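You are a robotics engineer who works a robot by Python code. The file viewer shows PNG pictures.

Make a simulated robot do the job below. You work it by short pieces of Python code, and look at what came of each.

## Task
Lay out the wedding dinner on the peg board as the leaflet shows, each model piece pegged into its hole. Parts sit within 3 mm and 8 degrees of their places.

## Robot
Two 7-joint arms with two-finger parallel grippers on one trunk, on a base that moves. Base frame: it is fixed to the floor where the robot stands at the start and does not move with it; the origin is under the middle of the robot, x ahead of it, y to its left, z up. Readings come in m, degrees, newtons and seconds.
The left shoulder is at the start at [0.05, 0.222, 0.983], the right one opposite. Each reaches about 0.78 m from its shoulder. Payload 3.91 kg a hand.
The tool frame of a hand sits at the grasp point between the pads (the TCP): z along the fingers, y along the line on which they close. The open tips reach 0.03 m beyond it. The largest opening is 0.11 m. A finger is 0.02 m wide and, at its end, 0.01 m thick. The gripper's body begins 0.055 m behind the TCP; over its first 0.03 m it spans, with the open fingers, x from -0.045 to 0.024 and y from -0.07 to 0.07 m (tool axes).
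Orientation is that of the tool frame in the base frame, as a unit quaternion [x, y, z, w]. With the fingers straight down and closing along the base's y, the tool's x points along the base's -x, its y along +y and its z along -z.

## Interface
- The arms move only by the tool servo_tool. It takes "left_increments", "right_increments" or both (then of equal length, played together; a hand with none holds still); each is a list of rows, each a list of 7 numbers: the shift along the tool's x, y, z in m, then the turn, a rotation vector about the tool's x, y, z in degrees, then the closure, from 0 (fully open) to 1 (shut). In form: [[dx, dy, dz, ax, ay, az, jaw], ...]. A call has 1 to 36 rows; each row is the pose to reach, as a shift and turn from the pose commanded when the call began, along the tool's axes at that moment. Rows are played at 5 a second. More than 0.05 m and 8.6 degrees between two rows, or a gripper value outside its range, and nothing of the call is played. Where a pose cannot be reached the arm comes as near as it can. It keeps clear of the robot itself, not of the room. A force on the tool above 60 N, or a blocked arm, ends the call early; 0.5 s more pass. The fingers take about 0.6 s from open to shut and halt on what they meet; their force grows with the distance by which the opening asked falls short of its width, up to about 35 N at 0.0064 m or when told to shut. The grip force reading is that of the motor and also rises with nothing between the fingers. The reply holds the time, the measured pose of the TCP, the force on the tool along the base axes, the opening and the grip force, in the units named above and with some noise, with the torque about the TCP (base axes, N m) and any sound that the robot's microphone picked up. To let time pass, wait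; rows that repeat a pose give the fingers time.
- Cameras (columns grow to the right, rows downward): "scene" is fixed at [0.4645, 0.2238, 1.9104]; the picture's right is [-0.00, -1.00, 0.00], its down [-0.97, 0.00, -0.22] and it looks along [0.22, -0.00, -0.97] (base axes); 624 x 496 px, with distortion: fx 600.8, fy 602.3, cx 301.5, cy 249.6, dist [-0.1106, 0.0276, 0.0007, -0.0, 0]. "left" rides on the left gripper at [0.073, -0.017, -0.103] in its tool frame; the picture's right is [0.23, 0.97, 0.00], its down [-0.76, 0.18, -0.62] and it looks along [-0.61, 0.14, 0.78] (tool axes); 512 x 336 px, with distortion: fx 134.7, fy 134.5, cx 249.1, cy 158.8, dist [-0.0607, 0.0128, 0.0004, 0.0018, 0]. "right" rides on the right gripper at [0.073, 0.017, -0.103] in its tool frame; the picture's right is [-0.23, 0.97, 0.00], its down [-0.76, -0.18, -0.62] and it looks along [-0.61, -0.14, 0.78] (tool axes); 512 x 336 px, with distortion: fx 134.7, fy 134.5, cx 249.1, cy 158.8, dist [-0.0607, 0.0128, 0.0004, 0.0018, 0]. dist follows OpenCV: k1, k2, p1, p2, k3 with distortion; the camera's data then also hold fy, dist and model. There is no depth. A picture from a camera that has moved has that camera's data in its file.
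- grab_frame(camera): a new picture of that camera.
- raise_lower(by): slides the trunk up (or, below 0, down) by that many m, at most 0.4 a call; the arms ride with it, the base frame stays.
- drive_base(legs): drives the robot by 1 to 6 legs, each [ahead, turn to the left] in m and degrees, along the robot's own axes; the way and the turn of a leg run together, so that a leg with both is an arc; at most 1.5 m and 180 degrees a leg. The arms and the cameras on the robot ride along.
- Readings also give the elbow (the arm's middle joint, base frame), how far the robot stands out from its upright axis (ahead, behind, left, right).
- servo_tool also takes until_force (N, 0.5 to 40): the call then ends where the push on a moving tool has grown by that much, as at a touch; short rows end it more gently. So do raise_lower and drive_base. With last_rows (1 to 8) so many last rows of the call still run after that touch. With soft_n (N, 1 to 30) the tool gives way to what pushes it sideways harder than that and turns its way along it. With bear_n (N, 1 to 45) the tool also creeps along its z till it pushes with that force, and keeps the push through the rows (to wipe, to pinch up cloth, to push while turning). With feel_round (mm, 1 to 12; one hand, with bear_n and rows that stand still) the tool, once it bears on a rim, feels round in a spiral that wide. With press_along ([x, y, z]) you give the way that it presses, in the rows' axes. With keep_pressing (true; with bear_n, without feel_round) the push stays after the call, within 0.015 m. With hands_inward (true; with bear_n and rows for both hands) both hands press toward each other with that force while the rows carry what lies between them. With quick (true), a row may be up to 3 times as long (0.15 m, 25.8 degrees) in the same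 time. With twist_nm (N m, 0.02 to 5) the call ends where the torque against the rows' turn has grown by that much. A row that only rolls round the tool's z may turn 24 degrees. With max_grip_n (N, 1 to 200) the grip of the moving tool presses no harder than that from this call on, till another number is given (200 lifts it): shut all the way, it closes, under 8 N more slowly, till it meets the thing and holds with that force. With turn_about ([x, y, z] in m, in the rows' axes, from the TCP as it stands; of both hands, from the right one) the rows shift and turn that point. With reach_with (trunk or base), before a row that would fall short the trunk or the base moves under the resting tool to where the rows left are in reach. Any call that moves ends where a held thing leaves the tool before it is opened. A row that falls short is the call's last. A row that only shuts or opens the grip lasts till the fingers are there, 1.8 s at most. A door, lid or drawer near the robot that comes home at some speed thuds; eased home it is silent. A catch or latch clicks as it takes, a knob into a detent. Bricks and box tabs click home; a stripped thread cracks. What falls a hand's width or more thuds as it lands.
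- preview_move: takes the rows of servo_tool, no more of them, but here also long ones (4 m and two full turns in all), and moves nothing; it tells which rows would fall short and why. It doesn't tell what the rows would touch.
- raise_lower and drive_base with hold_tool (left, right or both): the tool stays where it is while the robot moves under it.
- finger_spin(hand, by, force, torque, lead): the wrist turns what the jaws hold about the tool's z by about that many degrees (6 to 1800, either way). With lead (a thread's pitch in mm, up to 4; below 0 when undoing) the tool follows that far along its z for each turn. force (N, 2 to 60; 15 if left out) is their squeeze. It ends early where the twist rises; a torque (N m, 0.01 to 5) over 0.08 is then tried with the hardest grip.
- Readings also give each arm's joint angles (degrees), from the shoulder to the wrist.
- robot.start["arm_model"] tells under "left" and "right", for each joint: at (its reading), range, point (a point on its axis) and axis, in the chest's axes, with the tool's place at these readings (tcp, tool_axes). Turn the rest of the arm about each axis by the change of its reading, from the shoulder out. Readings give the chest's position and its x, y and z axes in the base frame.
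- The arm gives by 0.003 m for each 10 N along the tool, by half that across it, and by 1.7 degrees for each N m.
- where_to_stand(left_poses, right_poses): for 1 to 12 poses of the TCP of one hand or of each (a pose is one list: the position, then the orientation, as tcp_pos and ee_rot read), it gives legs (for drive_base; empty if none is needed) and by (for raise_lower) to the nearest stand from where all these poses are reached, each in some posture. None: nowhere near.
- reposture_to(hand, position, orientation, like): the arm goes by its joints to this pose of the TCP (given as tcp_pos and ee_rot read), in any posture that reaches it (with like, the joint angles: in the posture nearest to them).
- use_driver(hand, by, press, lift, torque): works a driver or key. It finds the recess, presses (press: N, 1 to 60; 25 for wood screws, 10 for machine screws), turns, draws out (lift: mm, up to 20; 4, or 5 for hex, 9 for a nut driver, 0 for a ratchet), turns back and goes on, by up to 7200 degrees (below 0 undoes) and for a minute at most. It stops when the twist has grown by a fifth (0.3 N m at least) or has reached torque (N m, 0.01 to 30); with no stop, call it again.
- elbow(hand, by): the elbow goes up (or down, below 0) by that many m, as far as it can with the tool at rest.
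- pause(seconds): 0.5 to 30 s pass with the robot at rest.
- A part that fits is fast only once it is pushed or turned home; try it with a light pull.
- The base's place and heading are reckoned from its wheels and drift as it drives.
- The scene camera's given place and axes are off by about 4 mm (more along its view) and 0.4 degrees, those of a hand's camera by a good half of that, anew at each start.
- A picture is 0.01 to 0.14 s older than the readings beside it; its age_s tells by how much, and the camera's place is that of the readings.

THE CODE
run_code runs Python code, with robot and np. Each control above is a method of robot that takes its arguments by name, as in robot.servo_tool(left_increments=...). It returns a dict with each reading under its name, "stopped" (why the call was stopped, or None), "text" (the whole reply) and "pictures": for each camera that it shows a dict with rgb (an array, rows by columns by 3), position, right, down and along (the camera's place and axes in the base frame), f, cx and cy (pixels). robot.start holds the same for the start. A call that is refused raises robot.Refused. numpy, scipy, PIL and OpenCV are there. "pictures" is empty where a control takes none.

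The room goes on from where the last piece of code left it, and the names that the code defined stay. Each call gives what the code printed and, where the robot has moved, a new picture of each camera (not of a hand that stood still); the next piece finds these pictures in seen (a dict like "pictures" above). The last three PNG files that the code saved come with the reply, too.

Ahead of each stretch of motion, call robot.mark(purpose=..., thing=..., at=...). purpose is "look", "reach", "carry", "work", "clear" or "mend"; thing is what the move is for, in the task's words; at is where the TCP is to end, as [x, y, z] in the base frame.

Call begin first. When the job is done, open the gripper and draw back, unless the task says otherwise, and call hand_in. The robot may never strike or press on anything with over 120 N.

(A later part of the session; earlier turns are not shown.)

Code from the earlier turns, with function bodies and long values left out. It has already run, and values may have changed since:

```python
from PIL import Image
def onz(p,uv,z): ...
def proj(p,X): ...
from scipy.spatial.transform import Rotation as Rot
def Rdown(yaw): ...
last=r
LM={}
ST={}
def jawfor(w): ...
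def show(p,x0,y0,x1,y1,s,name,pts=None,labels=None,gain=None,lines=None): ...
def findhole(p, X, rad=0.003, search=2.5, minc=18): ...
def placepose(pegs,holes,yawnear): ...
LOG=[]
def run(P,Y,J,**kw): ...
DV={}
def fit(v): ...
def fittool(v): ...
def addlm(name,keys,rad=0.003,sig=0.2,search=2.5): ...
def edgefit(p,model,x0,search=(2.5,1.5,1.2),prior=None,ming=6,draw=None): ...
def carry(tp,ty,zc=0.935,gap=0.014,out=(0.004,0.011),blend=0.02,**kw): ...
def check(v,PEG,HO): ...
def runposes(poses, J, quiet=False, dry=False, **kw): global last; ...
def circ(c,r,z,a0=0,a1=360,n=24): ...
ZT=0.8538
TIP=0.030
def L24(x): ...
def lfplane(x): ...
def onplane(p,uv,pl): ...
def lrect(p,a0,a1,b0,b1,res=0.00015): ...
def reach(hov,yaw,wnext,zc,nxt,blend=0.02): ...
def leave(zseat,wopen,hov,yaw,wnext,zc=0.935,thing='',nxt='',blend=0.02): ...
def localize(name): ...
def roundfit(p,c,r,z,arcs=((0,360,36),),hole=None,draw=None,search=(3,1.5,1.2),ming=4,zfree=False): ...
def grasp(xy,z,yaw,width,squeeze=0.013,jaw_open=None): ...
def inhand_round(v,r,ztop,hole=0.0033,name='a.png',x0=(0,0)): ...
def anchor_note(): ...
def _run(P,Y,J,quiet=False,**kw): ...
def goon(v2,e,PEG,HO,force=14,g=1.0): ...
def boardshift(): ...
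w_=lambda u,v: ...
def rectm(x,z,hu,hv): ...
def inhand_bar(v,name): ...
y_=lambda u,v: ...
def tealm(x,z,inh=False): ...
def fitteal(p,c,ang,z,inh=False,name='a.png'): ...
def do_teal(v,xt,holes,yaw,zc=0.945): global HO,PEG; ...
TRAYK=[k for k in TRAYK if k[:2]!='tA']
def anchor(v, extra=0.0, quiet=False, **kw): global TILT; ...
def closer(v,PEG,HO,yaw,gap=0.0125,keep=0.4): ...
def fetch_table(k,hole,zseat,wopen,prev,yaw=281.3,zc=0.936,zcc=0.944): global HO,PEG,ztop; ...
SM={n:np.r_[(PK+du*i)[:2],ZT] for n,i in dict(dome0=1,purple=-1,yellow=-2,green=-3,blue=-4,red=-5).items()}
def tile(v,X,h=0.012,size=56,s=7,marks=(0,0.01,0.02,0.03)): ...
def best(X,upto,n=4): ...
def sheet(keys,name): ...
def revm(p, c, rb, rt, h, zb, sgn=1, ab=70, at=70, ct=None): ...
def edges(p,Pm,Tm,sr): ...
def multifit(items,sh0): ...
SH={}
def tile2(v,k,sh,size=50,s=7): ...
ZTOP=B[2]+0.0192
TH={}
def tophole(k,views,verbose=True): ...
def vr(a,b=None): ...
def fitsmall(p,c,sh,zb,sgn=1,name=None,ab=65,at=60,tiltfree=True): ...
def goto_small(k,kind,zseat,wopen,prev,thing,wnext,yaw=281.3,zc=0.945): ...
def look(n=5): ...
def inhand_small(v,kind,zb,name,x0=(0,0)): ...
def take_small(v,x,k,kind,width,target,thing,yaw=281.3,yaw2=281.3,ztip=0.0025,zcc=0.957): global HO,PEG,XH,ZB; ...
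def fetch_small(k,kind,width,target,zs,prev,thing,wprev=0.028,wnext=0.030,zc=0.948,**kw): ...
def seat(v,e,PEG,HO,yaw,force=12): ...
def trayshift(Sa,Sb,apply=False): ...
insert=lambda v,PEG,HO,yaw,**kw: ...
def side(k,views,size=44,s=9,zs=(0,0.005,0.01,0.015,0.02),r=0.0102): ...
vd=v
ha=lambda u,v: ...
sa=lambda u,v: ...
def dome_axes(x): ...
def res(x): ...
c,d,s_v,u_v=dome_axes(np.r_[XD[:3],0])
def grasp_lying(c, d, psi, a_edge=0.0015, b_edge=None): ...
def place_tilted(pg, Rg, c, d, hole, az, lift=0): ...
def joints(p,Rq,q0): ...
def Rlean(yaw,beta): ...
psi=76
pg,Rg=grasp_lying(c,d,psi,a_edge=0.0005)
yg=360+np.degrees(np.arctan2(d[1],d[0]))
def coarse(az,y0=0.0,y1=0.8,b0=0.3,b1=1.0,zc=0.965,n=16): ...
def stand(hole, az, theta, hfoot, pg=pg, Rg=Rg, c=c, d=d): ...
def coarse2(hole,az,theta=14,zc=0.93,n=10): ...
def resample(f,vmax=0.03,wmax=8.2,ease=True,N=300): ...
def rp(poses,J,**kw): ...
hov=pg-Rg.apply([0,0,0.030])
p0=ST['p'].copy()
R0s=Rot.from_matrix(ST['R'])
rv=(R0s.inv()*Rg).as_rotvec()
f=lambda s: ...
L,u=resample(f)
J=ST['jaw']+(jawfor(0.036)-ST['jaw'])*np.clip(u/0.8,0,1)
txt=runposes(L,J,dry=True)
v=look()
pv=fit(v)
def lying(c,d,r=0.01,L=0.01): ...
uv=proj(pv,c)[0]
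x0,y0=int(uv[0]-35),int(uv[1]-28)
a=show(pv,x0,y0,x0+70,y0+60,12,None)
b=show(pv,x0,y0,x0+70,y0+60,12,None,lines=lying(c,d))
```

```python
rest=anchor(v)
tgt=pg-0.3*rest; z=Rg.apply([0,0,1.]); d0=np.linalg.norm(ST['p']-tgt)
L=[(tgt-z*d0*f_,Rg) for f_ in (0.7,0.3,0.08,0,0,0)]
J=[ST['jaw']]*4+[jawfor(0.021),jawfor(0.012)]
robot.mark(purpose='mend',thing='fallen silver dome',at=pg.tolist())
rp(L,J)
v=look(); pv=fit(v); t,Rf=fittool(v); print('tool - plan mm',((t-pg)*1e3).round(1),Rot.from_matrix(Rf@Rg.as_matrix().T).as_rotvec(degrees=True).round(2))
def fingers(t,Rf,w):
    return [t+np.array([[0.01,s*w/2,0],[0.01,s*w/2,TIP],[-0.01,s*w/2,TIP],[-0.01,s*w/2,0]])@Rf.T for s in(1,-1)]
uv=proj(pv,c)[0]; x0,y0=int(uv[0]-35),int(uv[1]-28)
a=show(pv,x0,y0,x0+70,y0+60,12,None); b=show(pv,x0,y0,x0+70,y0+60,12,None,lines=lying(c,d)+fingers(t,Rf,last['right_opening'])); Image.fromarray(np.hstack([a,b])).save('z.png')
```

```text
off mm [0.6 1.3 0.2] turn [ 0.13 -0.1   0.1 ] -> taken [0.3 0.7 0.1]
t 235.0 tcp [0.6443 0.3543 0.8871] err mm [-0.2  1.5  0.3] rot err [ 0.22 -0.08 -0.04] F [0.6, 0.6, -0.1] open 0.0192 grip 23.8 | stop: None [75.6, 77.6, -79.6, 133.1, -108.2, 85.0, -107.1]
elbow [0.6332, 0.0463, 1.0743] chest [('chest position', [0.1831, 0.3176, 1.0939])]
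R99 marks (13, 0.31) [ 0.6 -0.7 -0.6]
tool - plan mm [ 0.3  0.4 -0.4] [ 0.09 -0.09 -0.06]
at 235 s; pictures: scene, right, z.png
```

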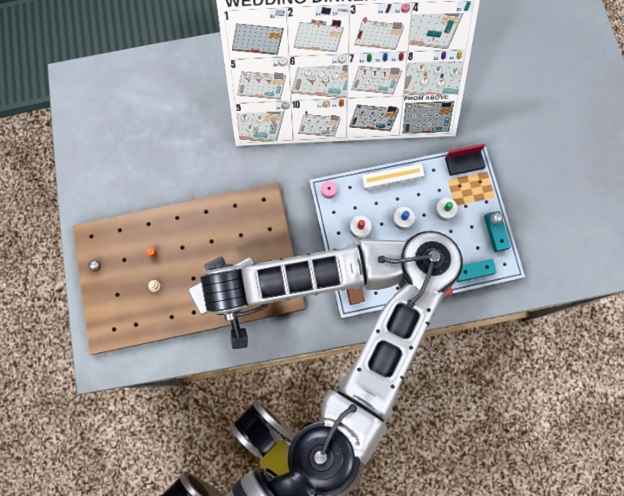

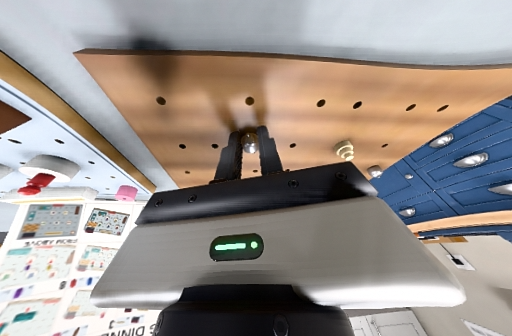

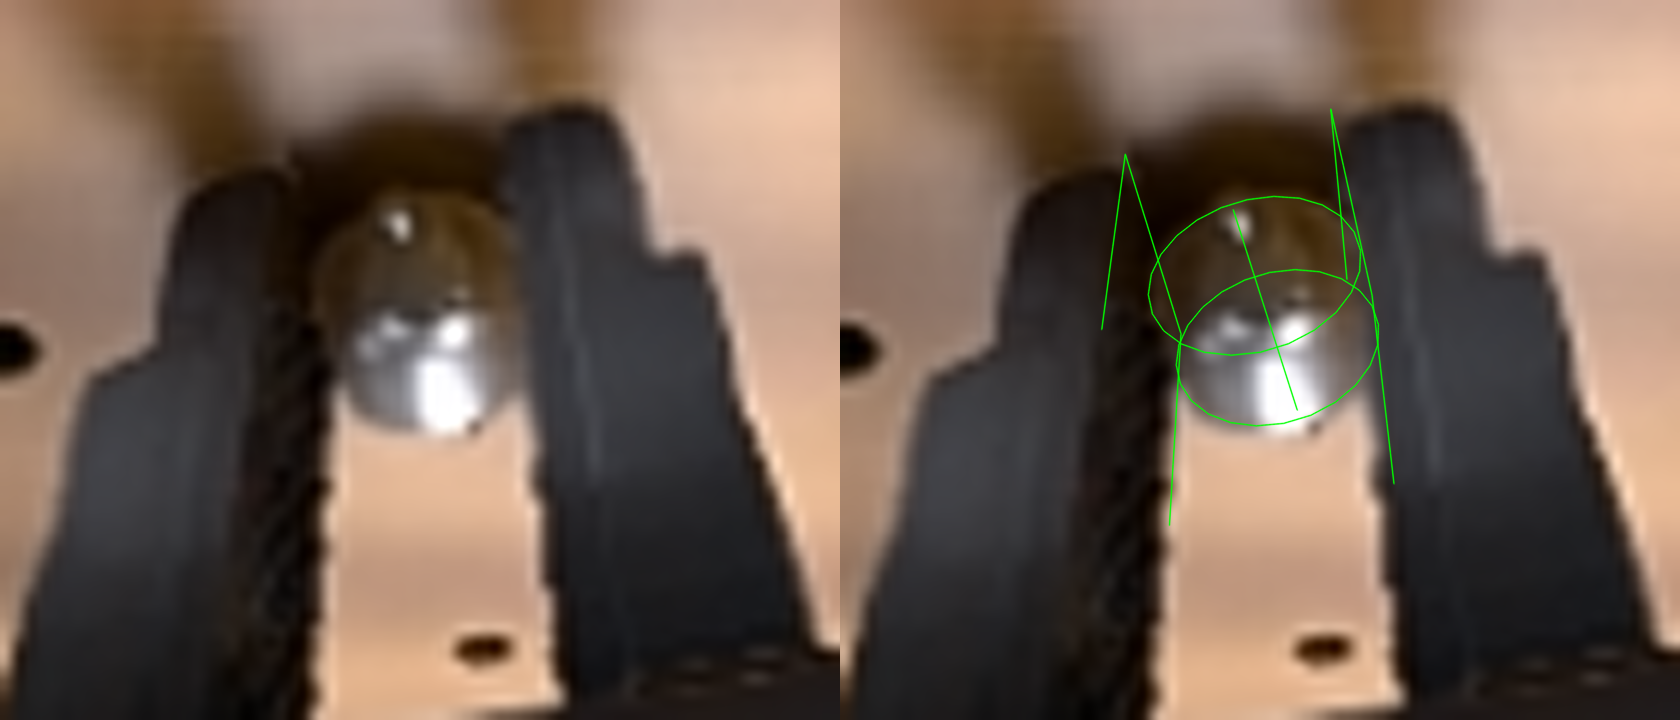

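```python
vg=v
e_=np.cross([0,0,1.],d); UPV=np.array([0,0,1.])
def ringm(c_,a,r,t0,t1,n=16,d=d,e_=e_,up=UPV):
    th=np.radians(np.linspace(t0,t1,n)); return c_-d*a+r*(np.outer(np.cos(th),e_)+np.outer(np.sin(th),up)),np.outer(-np.sin(th),e_)+np.outer(np.cos(th),up)
for vv in ('R98','R99'):
    pv=fit(vv); uv=proj(pv,c)[0]; x0,y0=int(uv[0]-20),int(uv[1]-20)
    m=lambda x:ringm(c+d*x[0]+e_*x[1],0,0.01,25,155)
    x,rms,n=edgefit(pv,m,[0,0],search=(2,1.2),prior=[0.003,0.003],draw=(x0,y0,x0+40,y0+36,20,vv+'.png')); print(vv,(x*1e3).round(2),rms,n)
pv=fit(vd); uv=proj(pv,c)[0]; x0,y0=int(uv[0]-20),int(uv[1]-16)
m=lambda x:ringm(c+d*x[0]+e_*x[1],0,0.01,0,200)
x,rms,n=edgefit(pv,m,[0,0],search=(2,1.2),prior=[0.003,0.003],draw=(x0,y0,x0+40,y0+36,20,'z.png')); print(vd,(x*1e3).round(2),rms,n)
```

```text
R98 [ 1.06 -0.59] 0.43784400641327703 16
R99 [ 1.37 -0.23] 0.564817376145393 15
R97 [-0.14  0.17] 0.266941446618506 16
at 235 s; pictures: R98.png, R99.png, z.png
```

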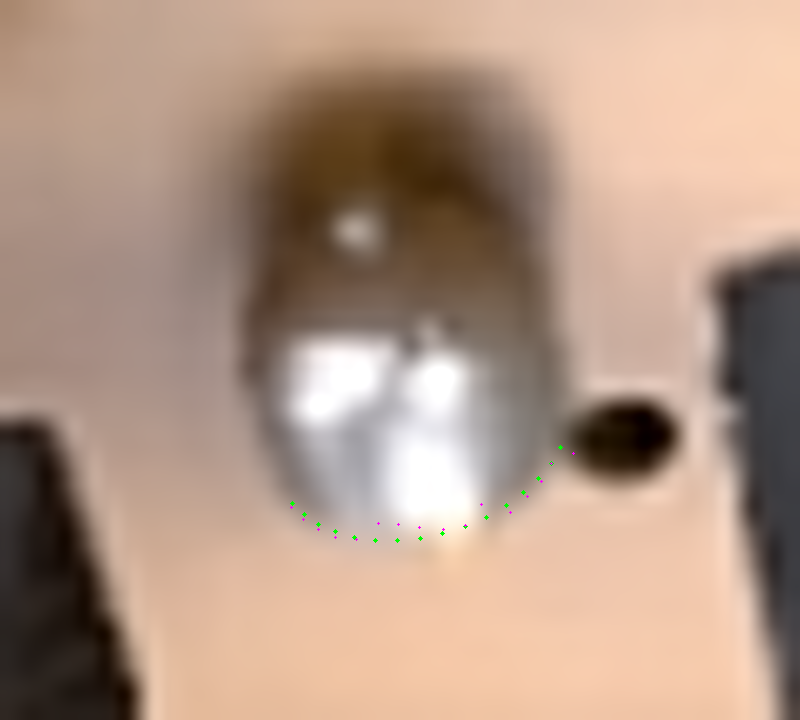

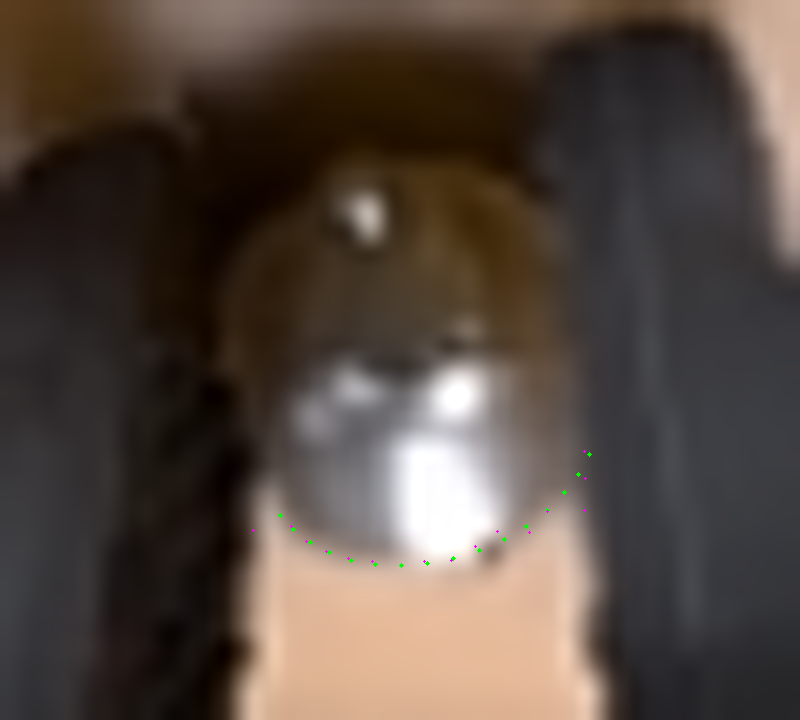

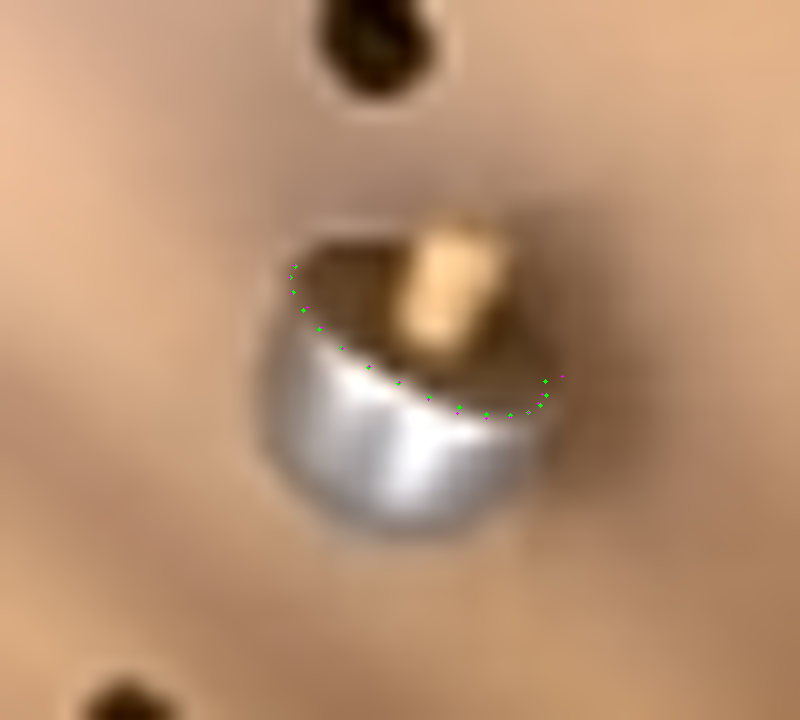

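```python
t,Rf=fittool(vg); cin=c+d*0.0006+[0,0,0.0003]
CF=Rf.T@(cin-t); CF[1]=0.0001; DF=Rf.T@d; DF[1]=0; DF/=np.linalg.norm(DF); print('foot in tool',CF,DF)
rest=anchor(vg)
HT=np.array(LM['h_tA_L']); AZ=120; THETA=14
Rp=Rlean(180+AZ,psi-THETA); ax=-Rp.apply(DF); print('dome axis',ax)
def tcpfor(foot,Rq): return foot-Rq.apply(CF)
f0=ST['p']+Rot.from_matrix(ST['R']).apply(CF); f1=HT+ax*0.017/ax[2]
def sm(s,a,b): u=np.clip((s-a)/(b-a),0,1); return u
def f(s):
    u=sm(s,0.12,0.97); Rq=Rlean(yg+(180+AZ-yg)*u,psi-90+(90-THETA)*u)
    w=sm(s,0.10,0.9); w=w*w*(3-2*w); xy=f0[:2]+(f1[:2]-f0[:2])*w
    zt=ZT+0.034; a=sm(s,0,0.25); b=sm(s,0.7,1); z=f0[2]+(zt-f0[2])*np.sin(a*np.pi/2)+(f1[2]-zt)*b*b*(3-2*b)
    return tcpfor(np.r_[xy,z],Rq),Rq
L,u=resample(f,vmax=0.016,wmax=7.5)
BODY=np.array([[x,y,z] for x in(-0.045,0.024) for y in(-0.07,0.07) for z in(-0.055,-0.085)]+[[-0.055,0,-0.12],[0.1,0.017,-0.103]]); TIPS=np.array([[x,y,TIP] for x in(-0.01,0.01) for y in(-0.02,0.02)])
print(len(L),'body above tray',[round(((p_+R_.apply(BODY))[:,2].min()-ZT)*1e3) for p_,R_ in L],'tips',[round(((p_+R_.apply(TIPS))[:,2].min()-ZT)*1e3) for p_,R_ in L])
J=[ST['jaw']]*len(L); txt=runposes(L,J,dry=True); print(txt); assert 'every row' in txt
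robot.mark(purpose='mend',thing='fallen silver dome',at=tcpfor(HT+ax*0.0035,Rp).tolist())
rp(L,J)
v=look(); t,Rf=fittool(v); foot=t+Rf@CF; dd=Rf@DF
mouth=foot+dd*(HT[2]-foot[2])/dd[2]; print('axis at the mouth - hole mm',((mouth-HT)*1e3).round(2),'foot over tray',(foot[2]-ZT)*1e3)
def domeview(v,name='z.png'):
    t,Rf=fittool(v); pv=fit(v); foot=t+Rf@CF; dd=Rf@DF; e2=Rf[:,1]; up2=np.cross(dd,e2)
    ls=[ringm(foot,a,0.0102,0,360,25,dd,e2,up2)[0] for a in(0,0.01)]+[np.array([foot+dd*0.01,foot-dd*0.018]),circ(HT,0.00425,ZT,0,359.9)[0]]
    uv=proj(pv,foot)[0]; x0,y0=int(uv[0]-35),int(uv[1]-32)
    a=show(pv,x0,y0,x0+70,y0+60,12,None); b=show(pv,x0,y0,x0+70,y0+60,12,None,lines=ls); Image.fromarray(np.hstack([a,b])).save(name)
domeview(v)
```

```text
foot in tool [-0.01161783  0.0001      0.02593312] [-0.96977543  0.          0.24399922]
  off mm [ 0.4  0.6 -0.4] turn [ 0.09 -0.09 -0.06] -> taken [ 0.2  0.2 -0.1]
dome axis [-0.11992173  0.20771053  0.97081158]
19 body above tray [88, 101, 108, 113, 114, 110, 107, 102, 98, 93, 87, 81, 75, 66, 56, 45, 34, 28, 26] tips [9, 20, 26, 29, 30, 30, 30, 31, 31, 31, 31, 32, 32, 30, 26, 22, 19, 17, 17]
every row is in reach
t 239.1 tcp [0.6668 0.4057 0.8935] err mm [ 0.6 -0.3  0.3] rot err [-0.25  0.18 -0.34] F [0.0, 0.4, 0.8] open 0.0188 grip 35.3 | stop: None [56.4, 82.4, -73.8, 102.5, -31.6, 52.2, -88.3]
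elbow [0.6147, 0.0198, 1.0629] chest [('chest position', [0.1832, 0.3183, 1.0919])]
R100 marks (5, 0.16) [-0.4  0.9  0.2]
axis at the mouth - hole mm [0.06 0.61 0.  ] foot over tray 17.63241643441482
at 239 s; pictures: scene, right, z.png
```

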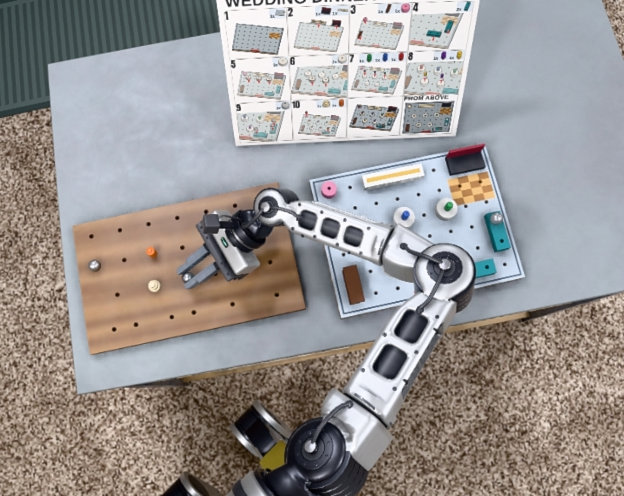

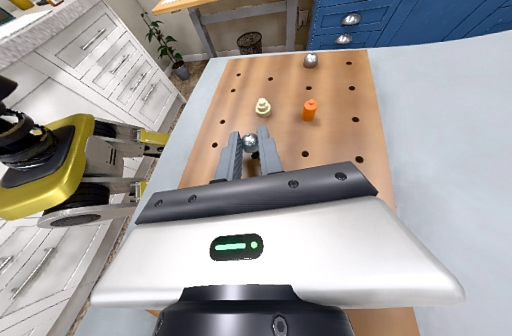

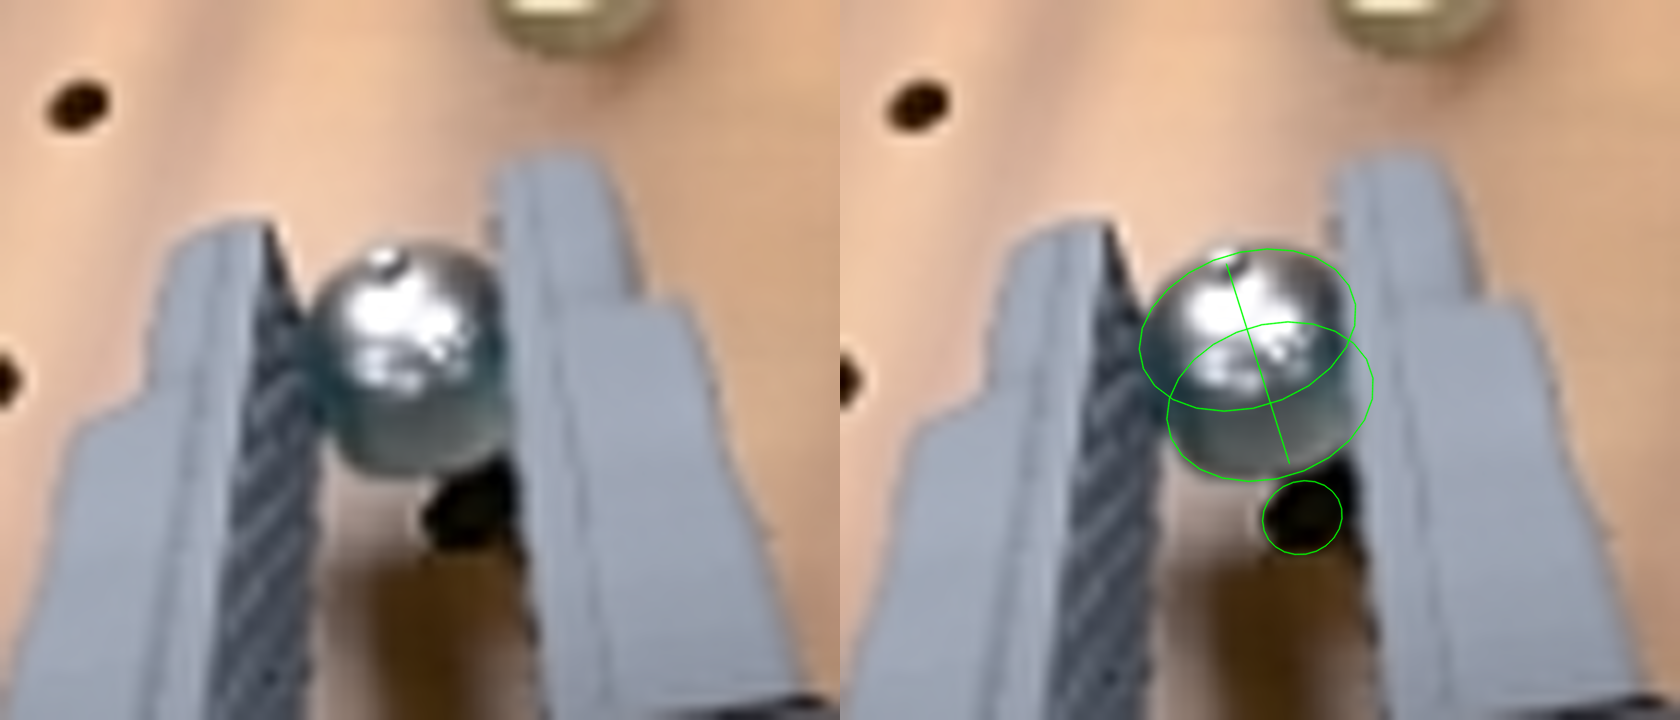

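```python
rest=anchor(v)
L=[(tcpfor(HT+ax*h/ax[2],Rp)-0.4*rest,Rp) for h in (0.0125,0.008,0.005,0.0033)]
rp(L,[ST['jaw']]*4,until_force=5)
v=look(); t,Rf=fittool(v); foot=t+Rf@CF; dd=Rf@DF
mouth=foot+dd*(HT[2]-foot[2])/dd[2]; print('axis at the mouth - hole mm',((mouth-HT)*1e3).round(2),'foot over tray',(foot[2]-ZT)*1e3)
domeview(v)
```

```text
off mm [0.1 0.8 0.6] turn [-0.16  0.23 -0.39] -> taken [0.1 0.2 0.2]
t 240.2 tcp [0.6677 0.4046 0.8804] err mm [-0.2  1.8  1.1] rot err [-0.07  0.13 -0.37] F [0.1, 1.8, 1.7] open 0.0188 grip 35.2 | stop: None [54.6, 81.9, -74.3, 101.2, -30.5, 51.8, -91.3]
elbow [0.6151, 0.0209, 1.06] chest [('chest position', [0.1831, 0.3185, 1.0919])]
R101 marks (5, 0.13) [-0.5 -0.2 -0.1]
axis at the mouth - hole mm [-0.7   1.06  0.  ] foot over tray 4.081244846683707
at 240 s; pictures: scene, right, z.png
```

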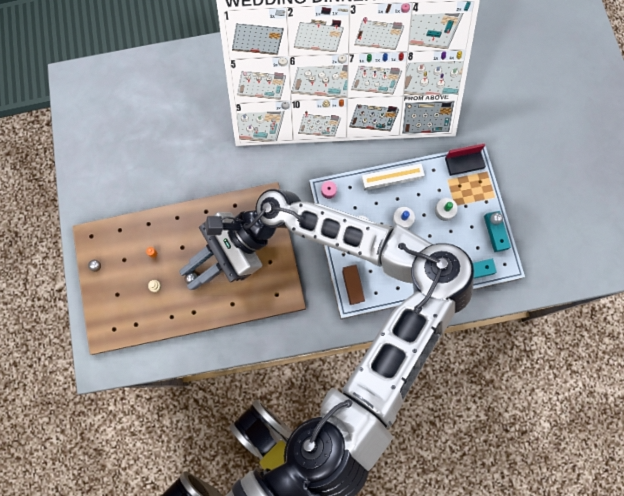

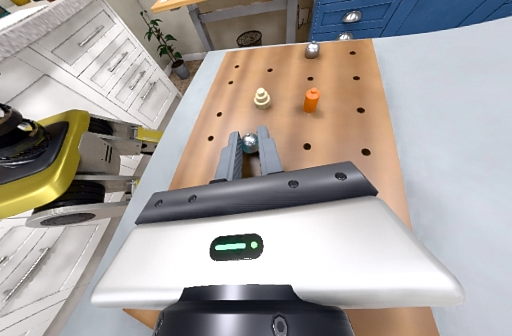

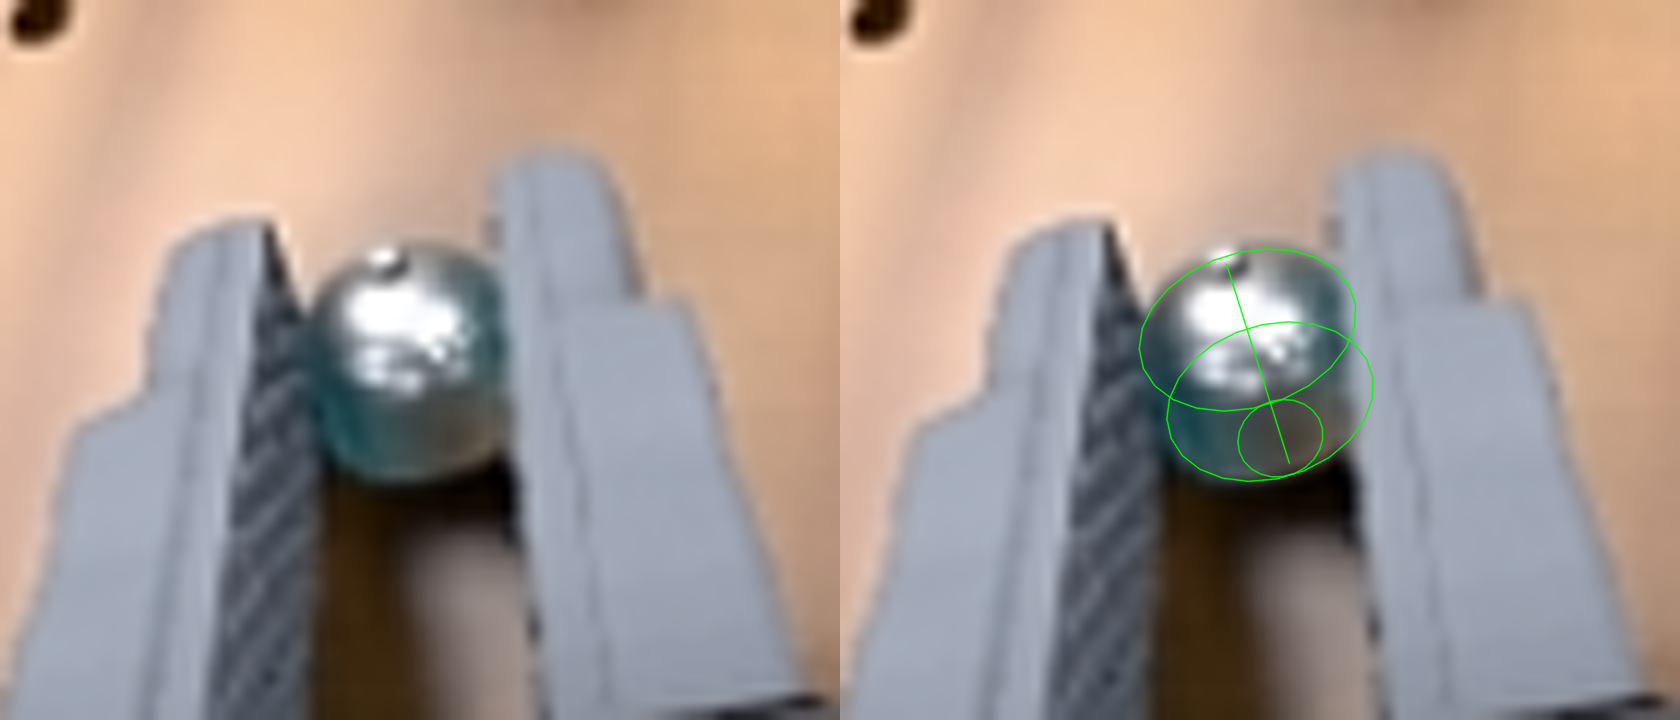

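```python
rest=anchor(v)
p0=ST['p'].copy(); R0s=Rot.from_matrix(ST['R']); R1=Rdown(300); rv=(R0s.inv()*R1).as_rotvec()
tip0=p0+R0s.apply([0,0,TIP]); tip1=np.r_[HT[:2],ZT+0.002]
def f(s):
    Rq=R0s*Rot.from_rotvec(rv*s); tip=tip0+(tip1-tip0)*s
    low=(Rq.apply(TIPS-[0,0,TIP]))[:,2].min(); clear0=tip0[2]+(R0s.apply(TIPS-[0,0,TIP]))[:,2].min()-ZT
    tip[2]=ZT-low+clear0+(0.002-clear0)*s+0.003*np.sin(np.pi*s)
    return tip-Rq.apply([0,0,TIP]),Rq
L,u=resample(f,wmax=8.0); L=[(p0,R0s)]*2+L; J=[jawfor(0.024),jawfor(0.036)]+[jawfor(0.036)]*(len(L)-2)
print('tips',[round(((p_+R_.apply(TIPS))[:,2].min()-ZT)*1e3,1) for p_,R_ in L])
txt=runposes(L,J,dry=True); print(len(L),txt); assert 'every row' in txt
robot.mark(purpose='mend',thing='fallen silver dome',at=L[-1][0].tolist())
rp(L,J)
v=look(); x,rms,n=fitsmall(fit(v),HT,SH['dome'],ZT,name='c.png'); t,Rf=fittool(v)
print('dome - hole mm',((x[:2]-HT[:2])*1e3).round(1),'top',(x[2:]*1e3).round(1),round(rms,2),n,'tip - dome',((t+Rf@[0,0,TIP]-np.r_[x[:2],ZT])*1e3).round(1))
```

```text
off mm [-0.8  1.5  1. ] turn [-0.1   0.15 -0.29] -> taken [-0.2  0.4  0.2]
tips [np.float64(2.9), np.float64(2.9), np.float64(3.4), np.float64(4.3), np.float64(5.0), np.float64(5.4), np.float64(5.4), np.float64(4.9), np.float64(4.1), np.float64(3.0), np.float64(2.3), np.float64(2.0)]
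12 every row is in reach
t 243.5 tcp [0.6594 0.4188 0.8865] err mm [-0.3  1.3  0.7] rot err [ 0.08 -0.26 -0.06] F [0.2, 0.2, 0.1] open 0.036 grip 0.0 | stop: None [82.5, 60.5, -83.5, 111.2, -93.7, 91.3, -25.3]
elbow [0.663, 0.1292, 1.0713] chest [('chest position', [0.1825, 0.317, 1.0902])]
R102 marks (3, 0.07) [ 0.7 -0.7  0.1]
dome - hole mm [-1.1  1.4] top [0.7 1.8] 0.39 27 tip - dome [ 1.8 -1.   2.9]
at 244 s; pictures: scene, right, c.png
```

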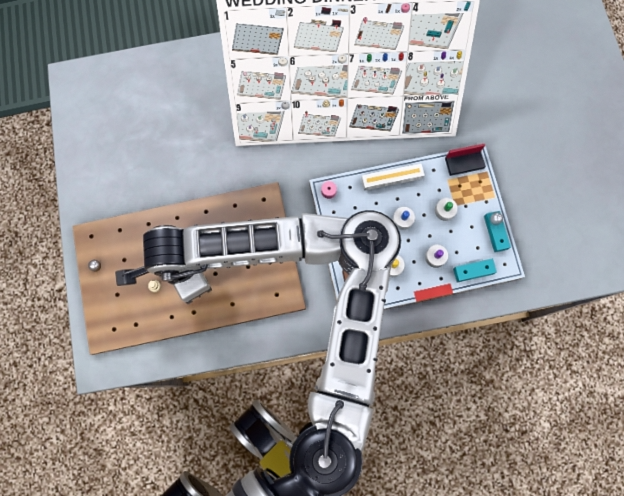

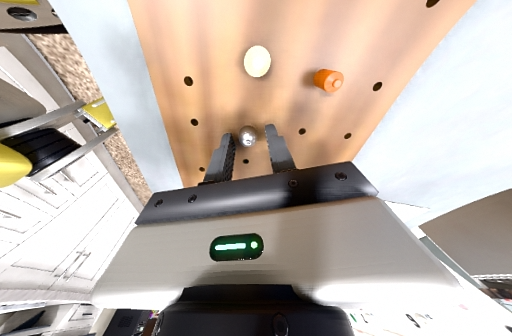

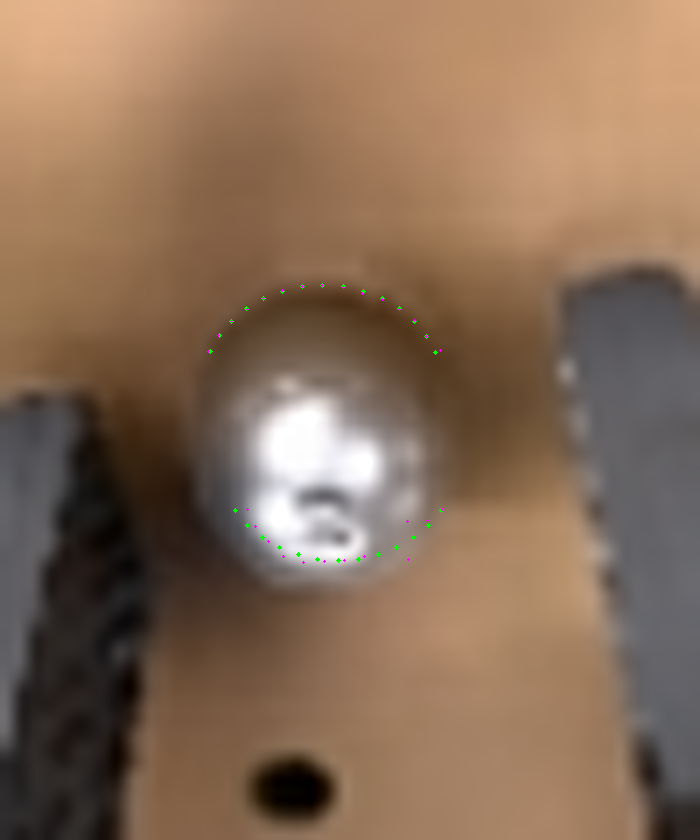

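```python
pv=fit(v)
cc=np.r_[HT[:2]+[-0.0006,0.0008],ZT]
ls=[circ(cc,0.0102,ZT+a,0,359.9)[0] for a in(0,0.01)]+[np.array([cc,cc+[0,0,0.018]])]
a=show(pv,215,108,285,168,12,None); b=show(pv,215,108,285,168,12,None,lines=ls); Image.fromarray(np.hstack([a,b])).save('z.png')
show(pv,140,0,440,200,4,'r.png',pts=[LM[k] for k in TRAYK],labels=TRAYK)
```

```text
at 244 s; pictures: z.png, r.png
```

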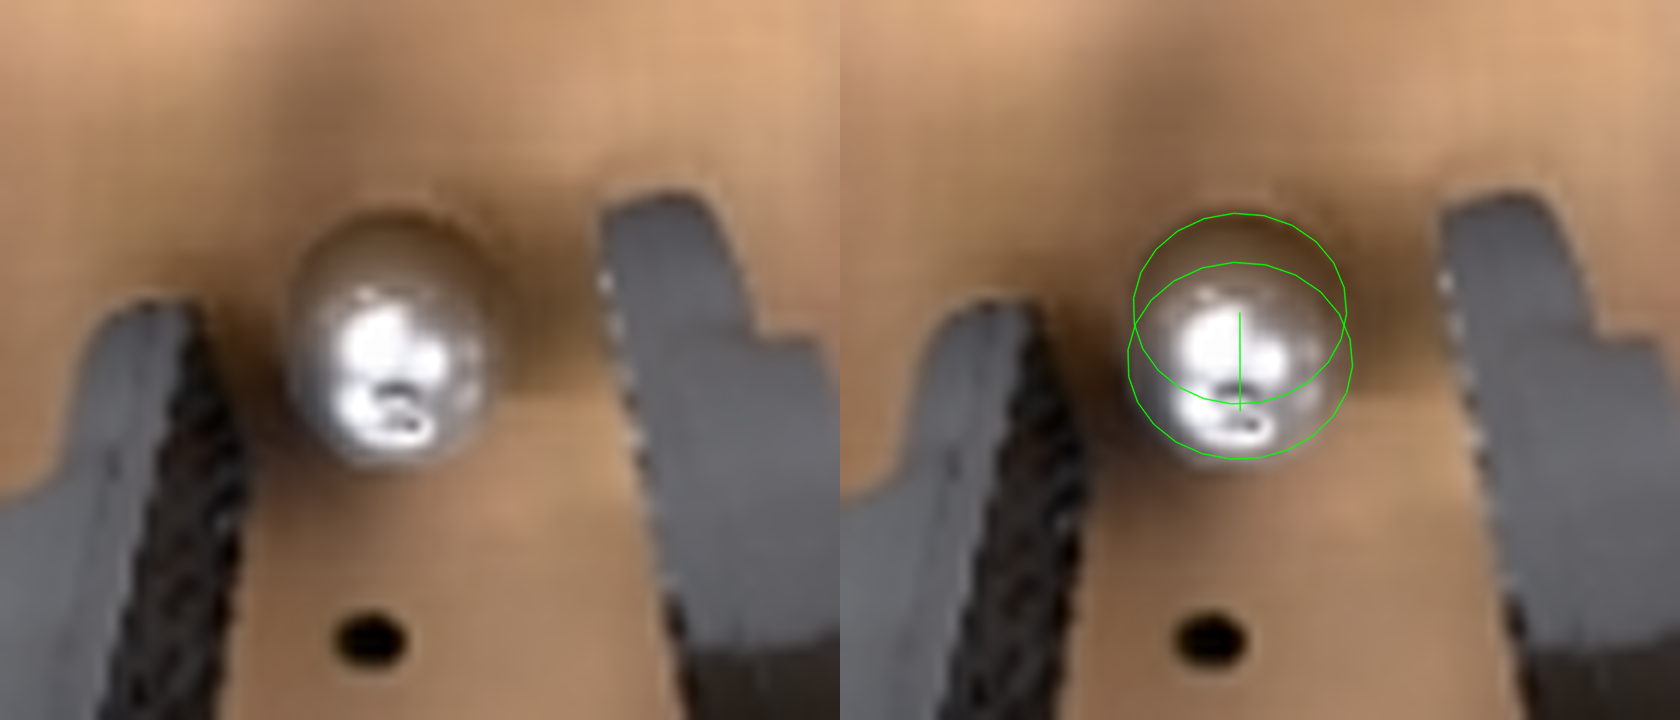

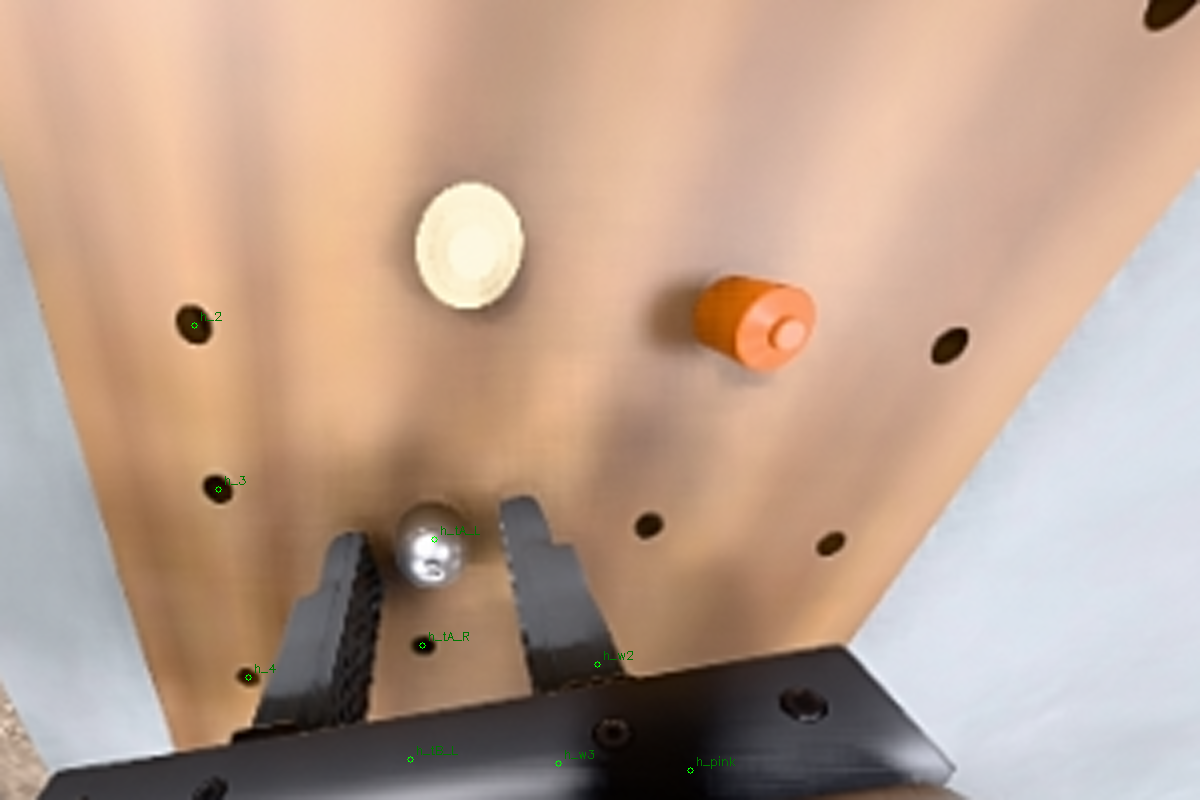

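```python
cand={'h_'+k:SM[k] for k in('dome0','purple','yellow','green','blue','red','dome1')}; cand['h_w1']=np.array([0.7170,0.4400,ZT])
for k,P_ in cand.items():
    if k in LM: continue
    E=[]
    for vv in ('R97','R98','R99','R100','R101'):
        p=fit(vv); o=findhole(p,P_,0.0043,search=3.5)
        if o is not None:
            X=onz(p,np.array(o)[:2],ZT)[0]; dist=np.linalg.norm(X-p['position']); sinel=(p['position'][2]-ZT)/dist
            E.append((X,(sinel/dist)**2,vv))
    if len(E)>=2:
        X=np.average([e[0] for e in E],0,[e[1] for e in E]); print(k,((X-P_)*1e3).round(1),[(e[2],((e[0]-X)[:2]*1e3).round(1).tolist()) for e in E]); cand[k]=X
    else: print(k,'few',len(E))
```

```text
h_dome0 few 1
h_purple few 1
h_yellow few 1
h_green [-0.4 -0.9  0. ] [('R100', [-0.0, -0.2]), ('R101', [0.0, 0.2])]
h_blue [-0.9 -0.3  0. ] [('R100', [0.0, -0.2]), ('R101', [-0.0, 0.3])]
h_red [ 1.1 -0.5  0. ] [('R100', [0.1, -0.2]), ('R101', [-0.1, 0.2])]
h_dome1 [-0.5 -0.4  0. ] [('R100', [0.1, -0.1]), ('R101', [-0.1, 0.2])]
h_w1 [-0.4 -1.   0. ] [('R97', [0.1, 0.2]), ('R100', [-0.0, -0.3]), ('R101', [-0.0, 0.1])]
at 244 s; pictures: none, as the robot has not moved
```

```python
for k in ('h_green','h_blue','h_red','h_dome1','h_w1'):
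    LM[k]=cand[k]
    if k not in TRAYK: TRAYK.append(k)
addlm(v,TRAYK,rad=0.0043,sig=0.3,search=2); print(localize(v),(DV[v][:3]*1e3).round(1))
x,rms,n=fitsmall(fit(v),HT,SH['dome'],ZT); rest=anchor(v)
cxy=0.6*x[:2]+0.4*HT[:2]; tgt=np.r_[cxy-0.5*rest[:2],ZT+TIP+0.0018-0.5*rest[2]]; print('step mm',((tgt-ST['p'])*1e3).round(1))
robot.mark(purpose='mend',thing='fallen silver dome',at=tgt.tolist())
run([tgt]*3,[300]*3,[jawfor(0.028),jawfor(0.021),jawfor(0.007)])
v=look(); ZB=fittool(v)[0][2]-ZT
XH=inhand_small(v,'dome',ZB,'a.png'); PEG=np.array([[XH[0],0.0001,ZB]]); print('zb',round(ZB,4))
```

```text
(4, 0.1) [ 0.6 -0.9 -0.2]
  off mm [0.5 0.2 0.6] turn [-0.02 -0.33 -0.07] -> taken [0.1 0.  0.1]
step mm [-1.   0.7 -0.6]
t 244.2 tcp [0.6592 0.4174 0.8856] err [ 0.4 -0.8  0.3] F [0.5, -0.1, 0.1] open 0.0191 grip 34.8 | stop:  
R103 marks (5, 0.19) [-0.2  0.2 -0.7]
in hand mm [ 1.12  0.32  1.12 -2.03] 0.41 24
zb 0.0311
at 244 s; pictures: scene, right, a.png
```

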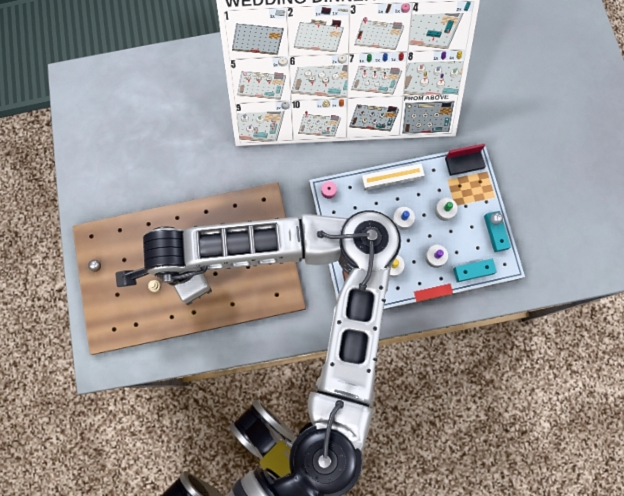

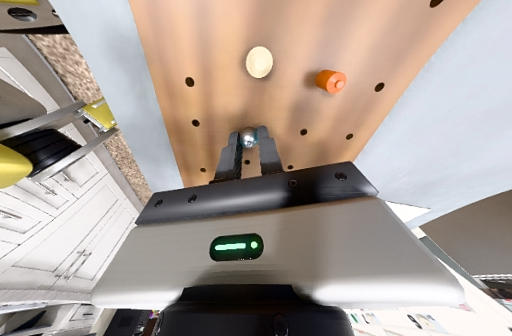

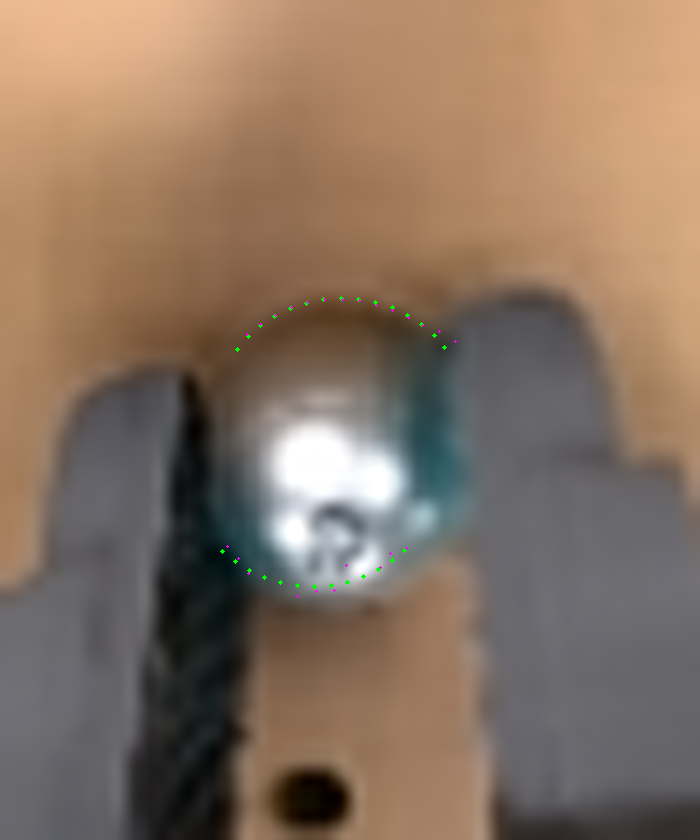

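```python
anchor(v); HO=[TH[7,4]]; PEG[0,0]=0.0008; tp,ty=placepose(PEG,HO,191.3)
robot.mark(purpose='carry',thing='silver dome',at=tp.tolist())
r=carry(tp,ty,zc=0.96,gap=0.016); assert r is not None
print(last['stopped'],last['right_joint angles'],last['right_elbow'])
v=look(); x2=inhand_small(v,'dome',ZB,'b.png',XH[:2]); e=check(v,PEG,HO)
t,Rf=fittool(v); pv=fit(v); foot=t+Rf@PEG[0]
ls=[circ(foot,0.0102,foot[2]+a,0,359.9)[0] for a in(0,0.01)]+[circ(HO[0],0.0035,ZTOP,0,359.9)[0]]+[circ(TH[7,3],0.0102,ZTOP+a,0,359.9)[0] for a in(0,0.01)]
a=show(pv,215,70,285,165,10,None); b=show(pv,215,70,285,165,10,None,lines=ls); Image.fromarray(np.hstack([a,b])).save('z.png')
```

```text
off mm [-0.2 -0.8 -0.4] turn [-0.01 -0.17 -0.22] -> taken [-0.  -0.2 -0.1]
t 248.5 tcp [ 0.7114 -0.134   0.9239] err [-0.7 -0.2 -0.2] F [0.4, 0.1, 0.2] open 0.0191 grip 34.9 | stop:  
None [87.6, 127.9, -85.3, 80.9, -89.0, 92.9, -14.0] [0.4245, -0.0986, 1.0968]
R104 marks (21, 0.2) [ 0.  -0.3  0.4]
in hand mm [ 1.04 -0.03 -1.11  0.71] 0.47 28
peg - hole mm [[-0.53, -0.33, 16.23]] view fit [ 0.   -0.29  0.41]
at 248 s; pictures: scene, right, b.png, z.png
```

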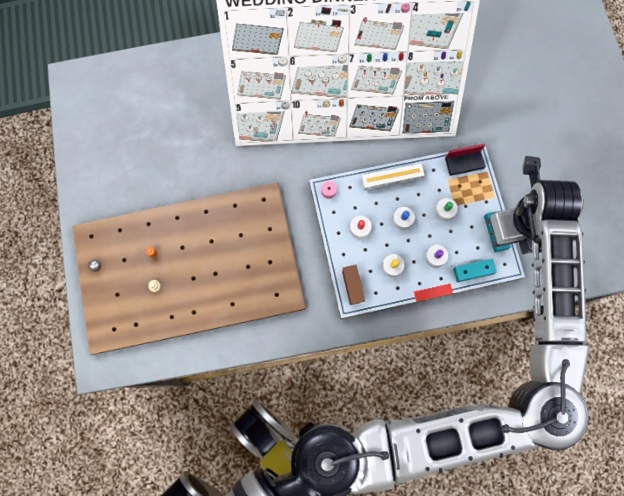

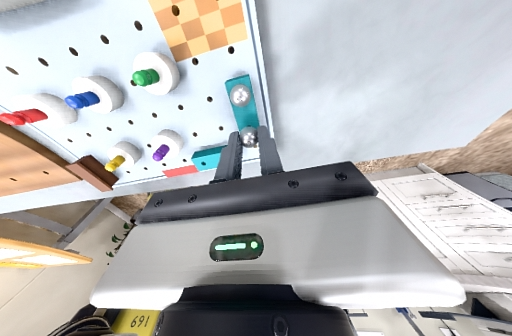

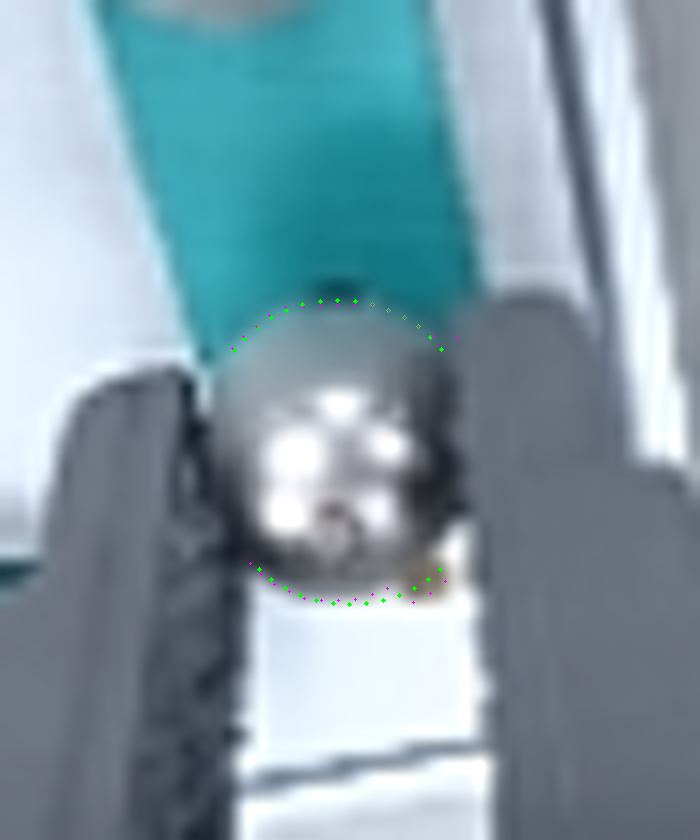

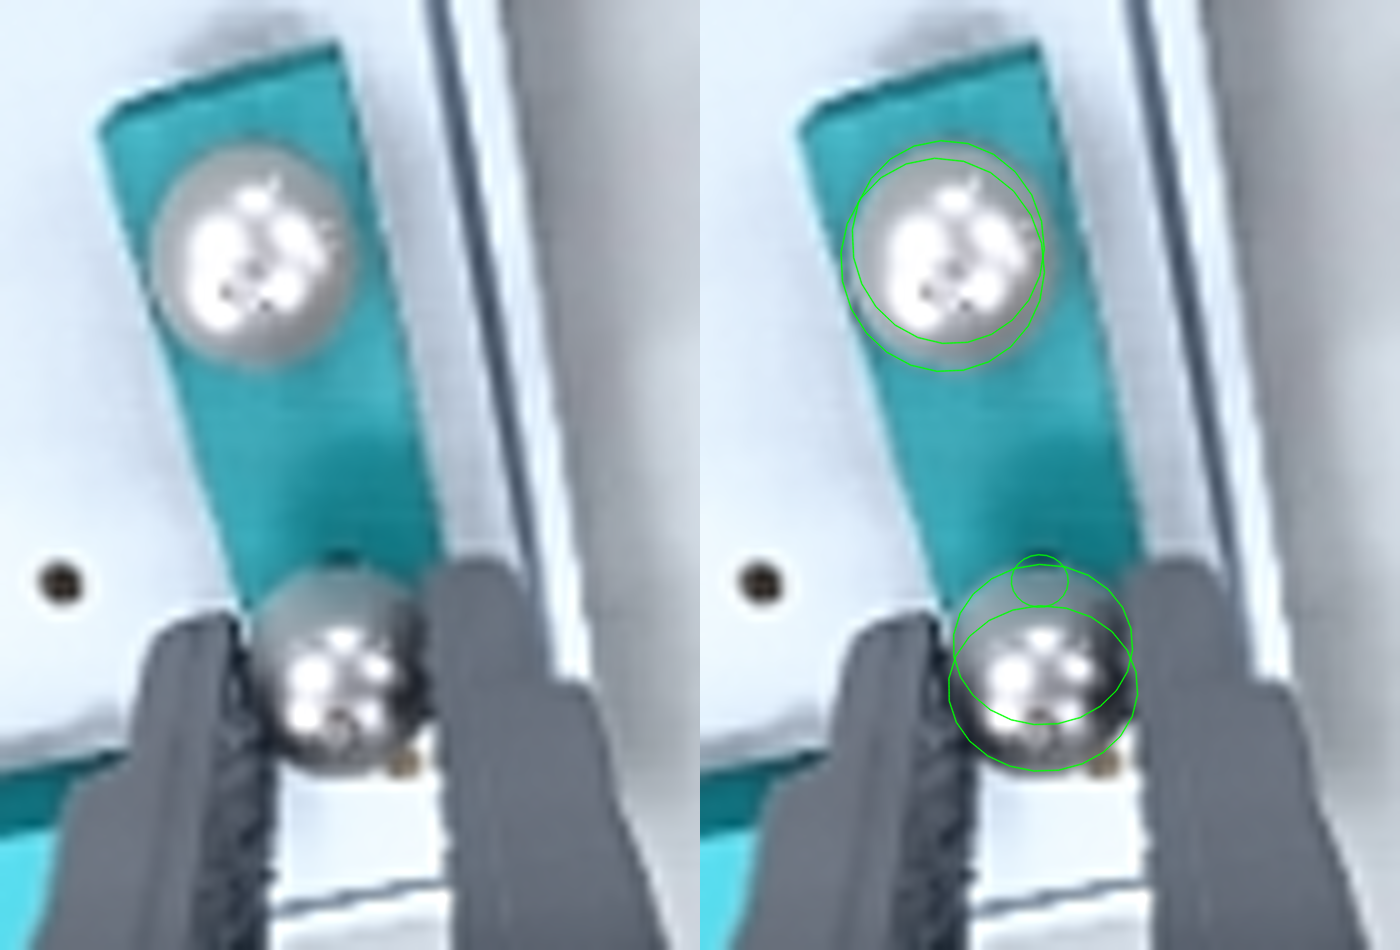

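```python
PEG[0,0]=0.0007; HO=[TH[7,4]+[0,-0.0002,0]]; e=check(v,PEG,HO)
zs=seat(v,e,PEG,HO,191.3,force=10); print(zs)
```

```text
peg - hole mm [[-0.63, -0.15, 16.23]] view fit [ 0.   -0.29  0.41]
  off mm [-0.6 -0.3  0.2] turn [-0.03 -0.18 -0.18] -> taken [-0.5 -0.2  0.2]
t 250.4 tcp [ 0.7136 -0.1329  0.9082] err [1.3 1.1 5.1] F [-2.3, -0.3, 3.2] open 0.0191 grip 35.1 | stop: stopped in row 6 (right hand): the force on the tool changed by as much as was asked; the  
R105 marks (19, 0.17) [-0.8 -1.3 -0.5]
peg - hole mm [[0.61, 0.08, -0.45]] view fit [-0.76 -1.27 -0.51]
0.9075964580606557
at 250 s; pictures: scene, right
```

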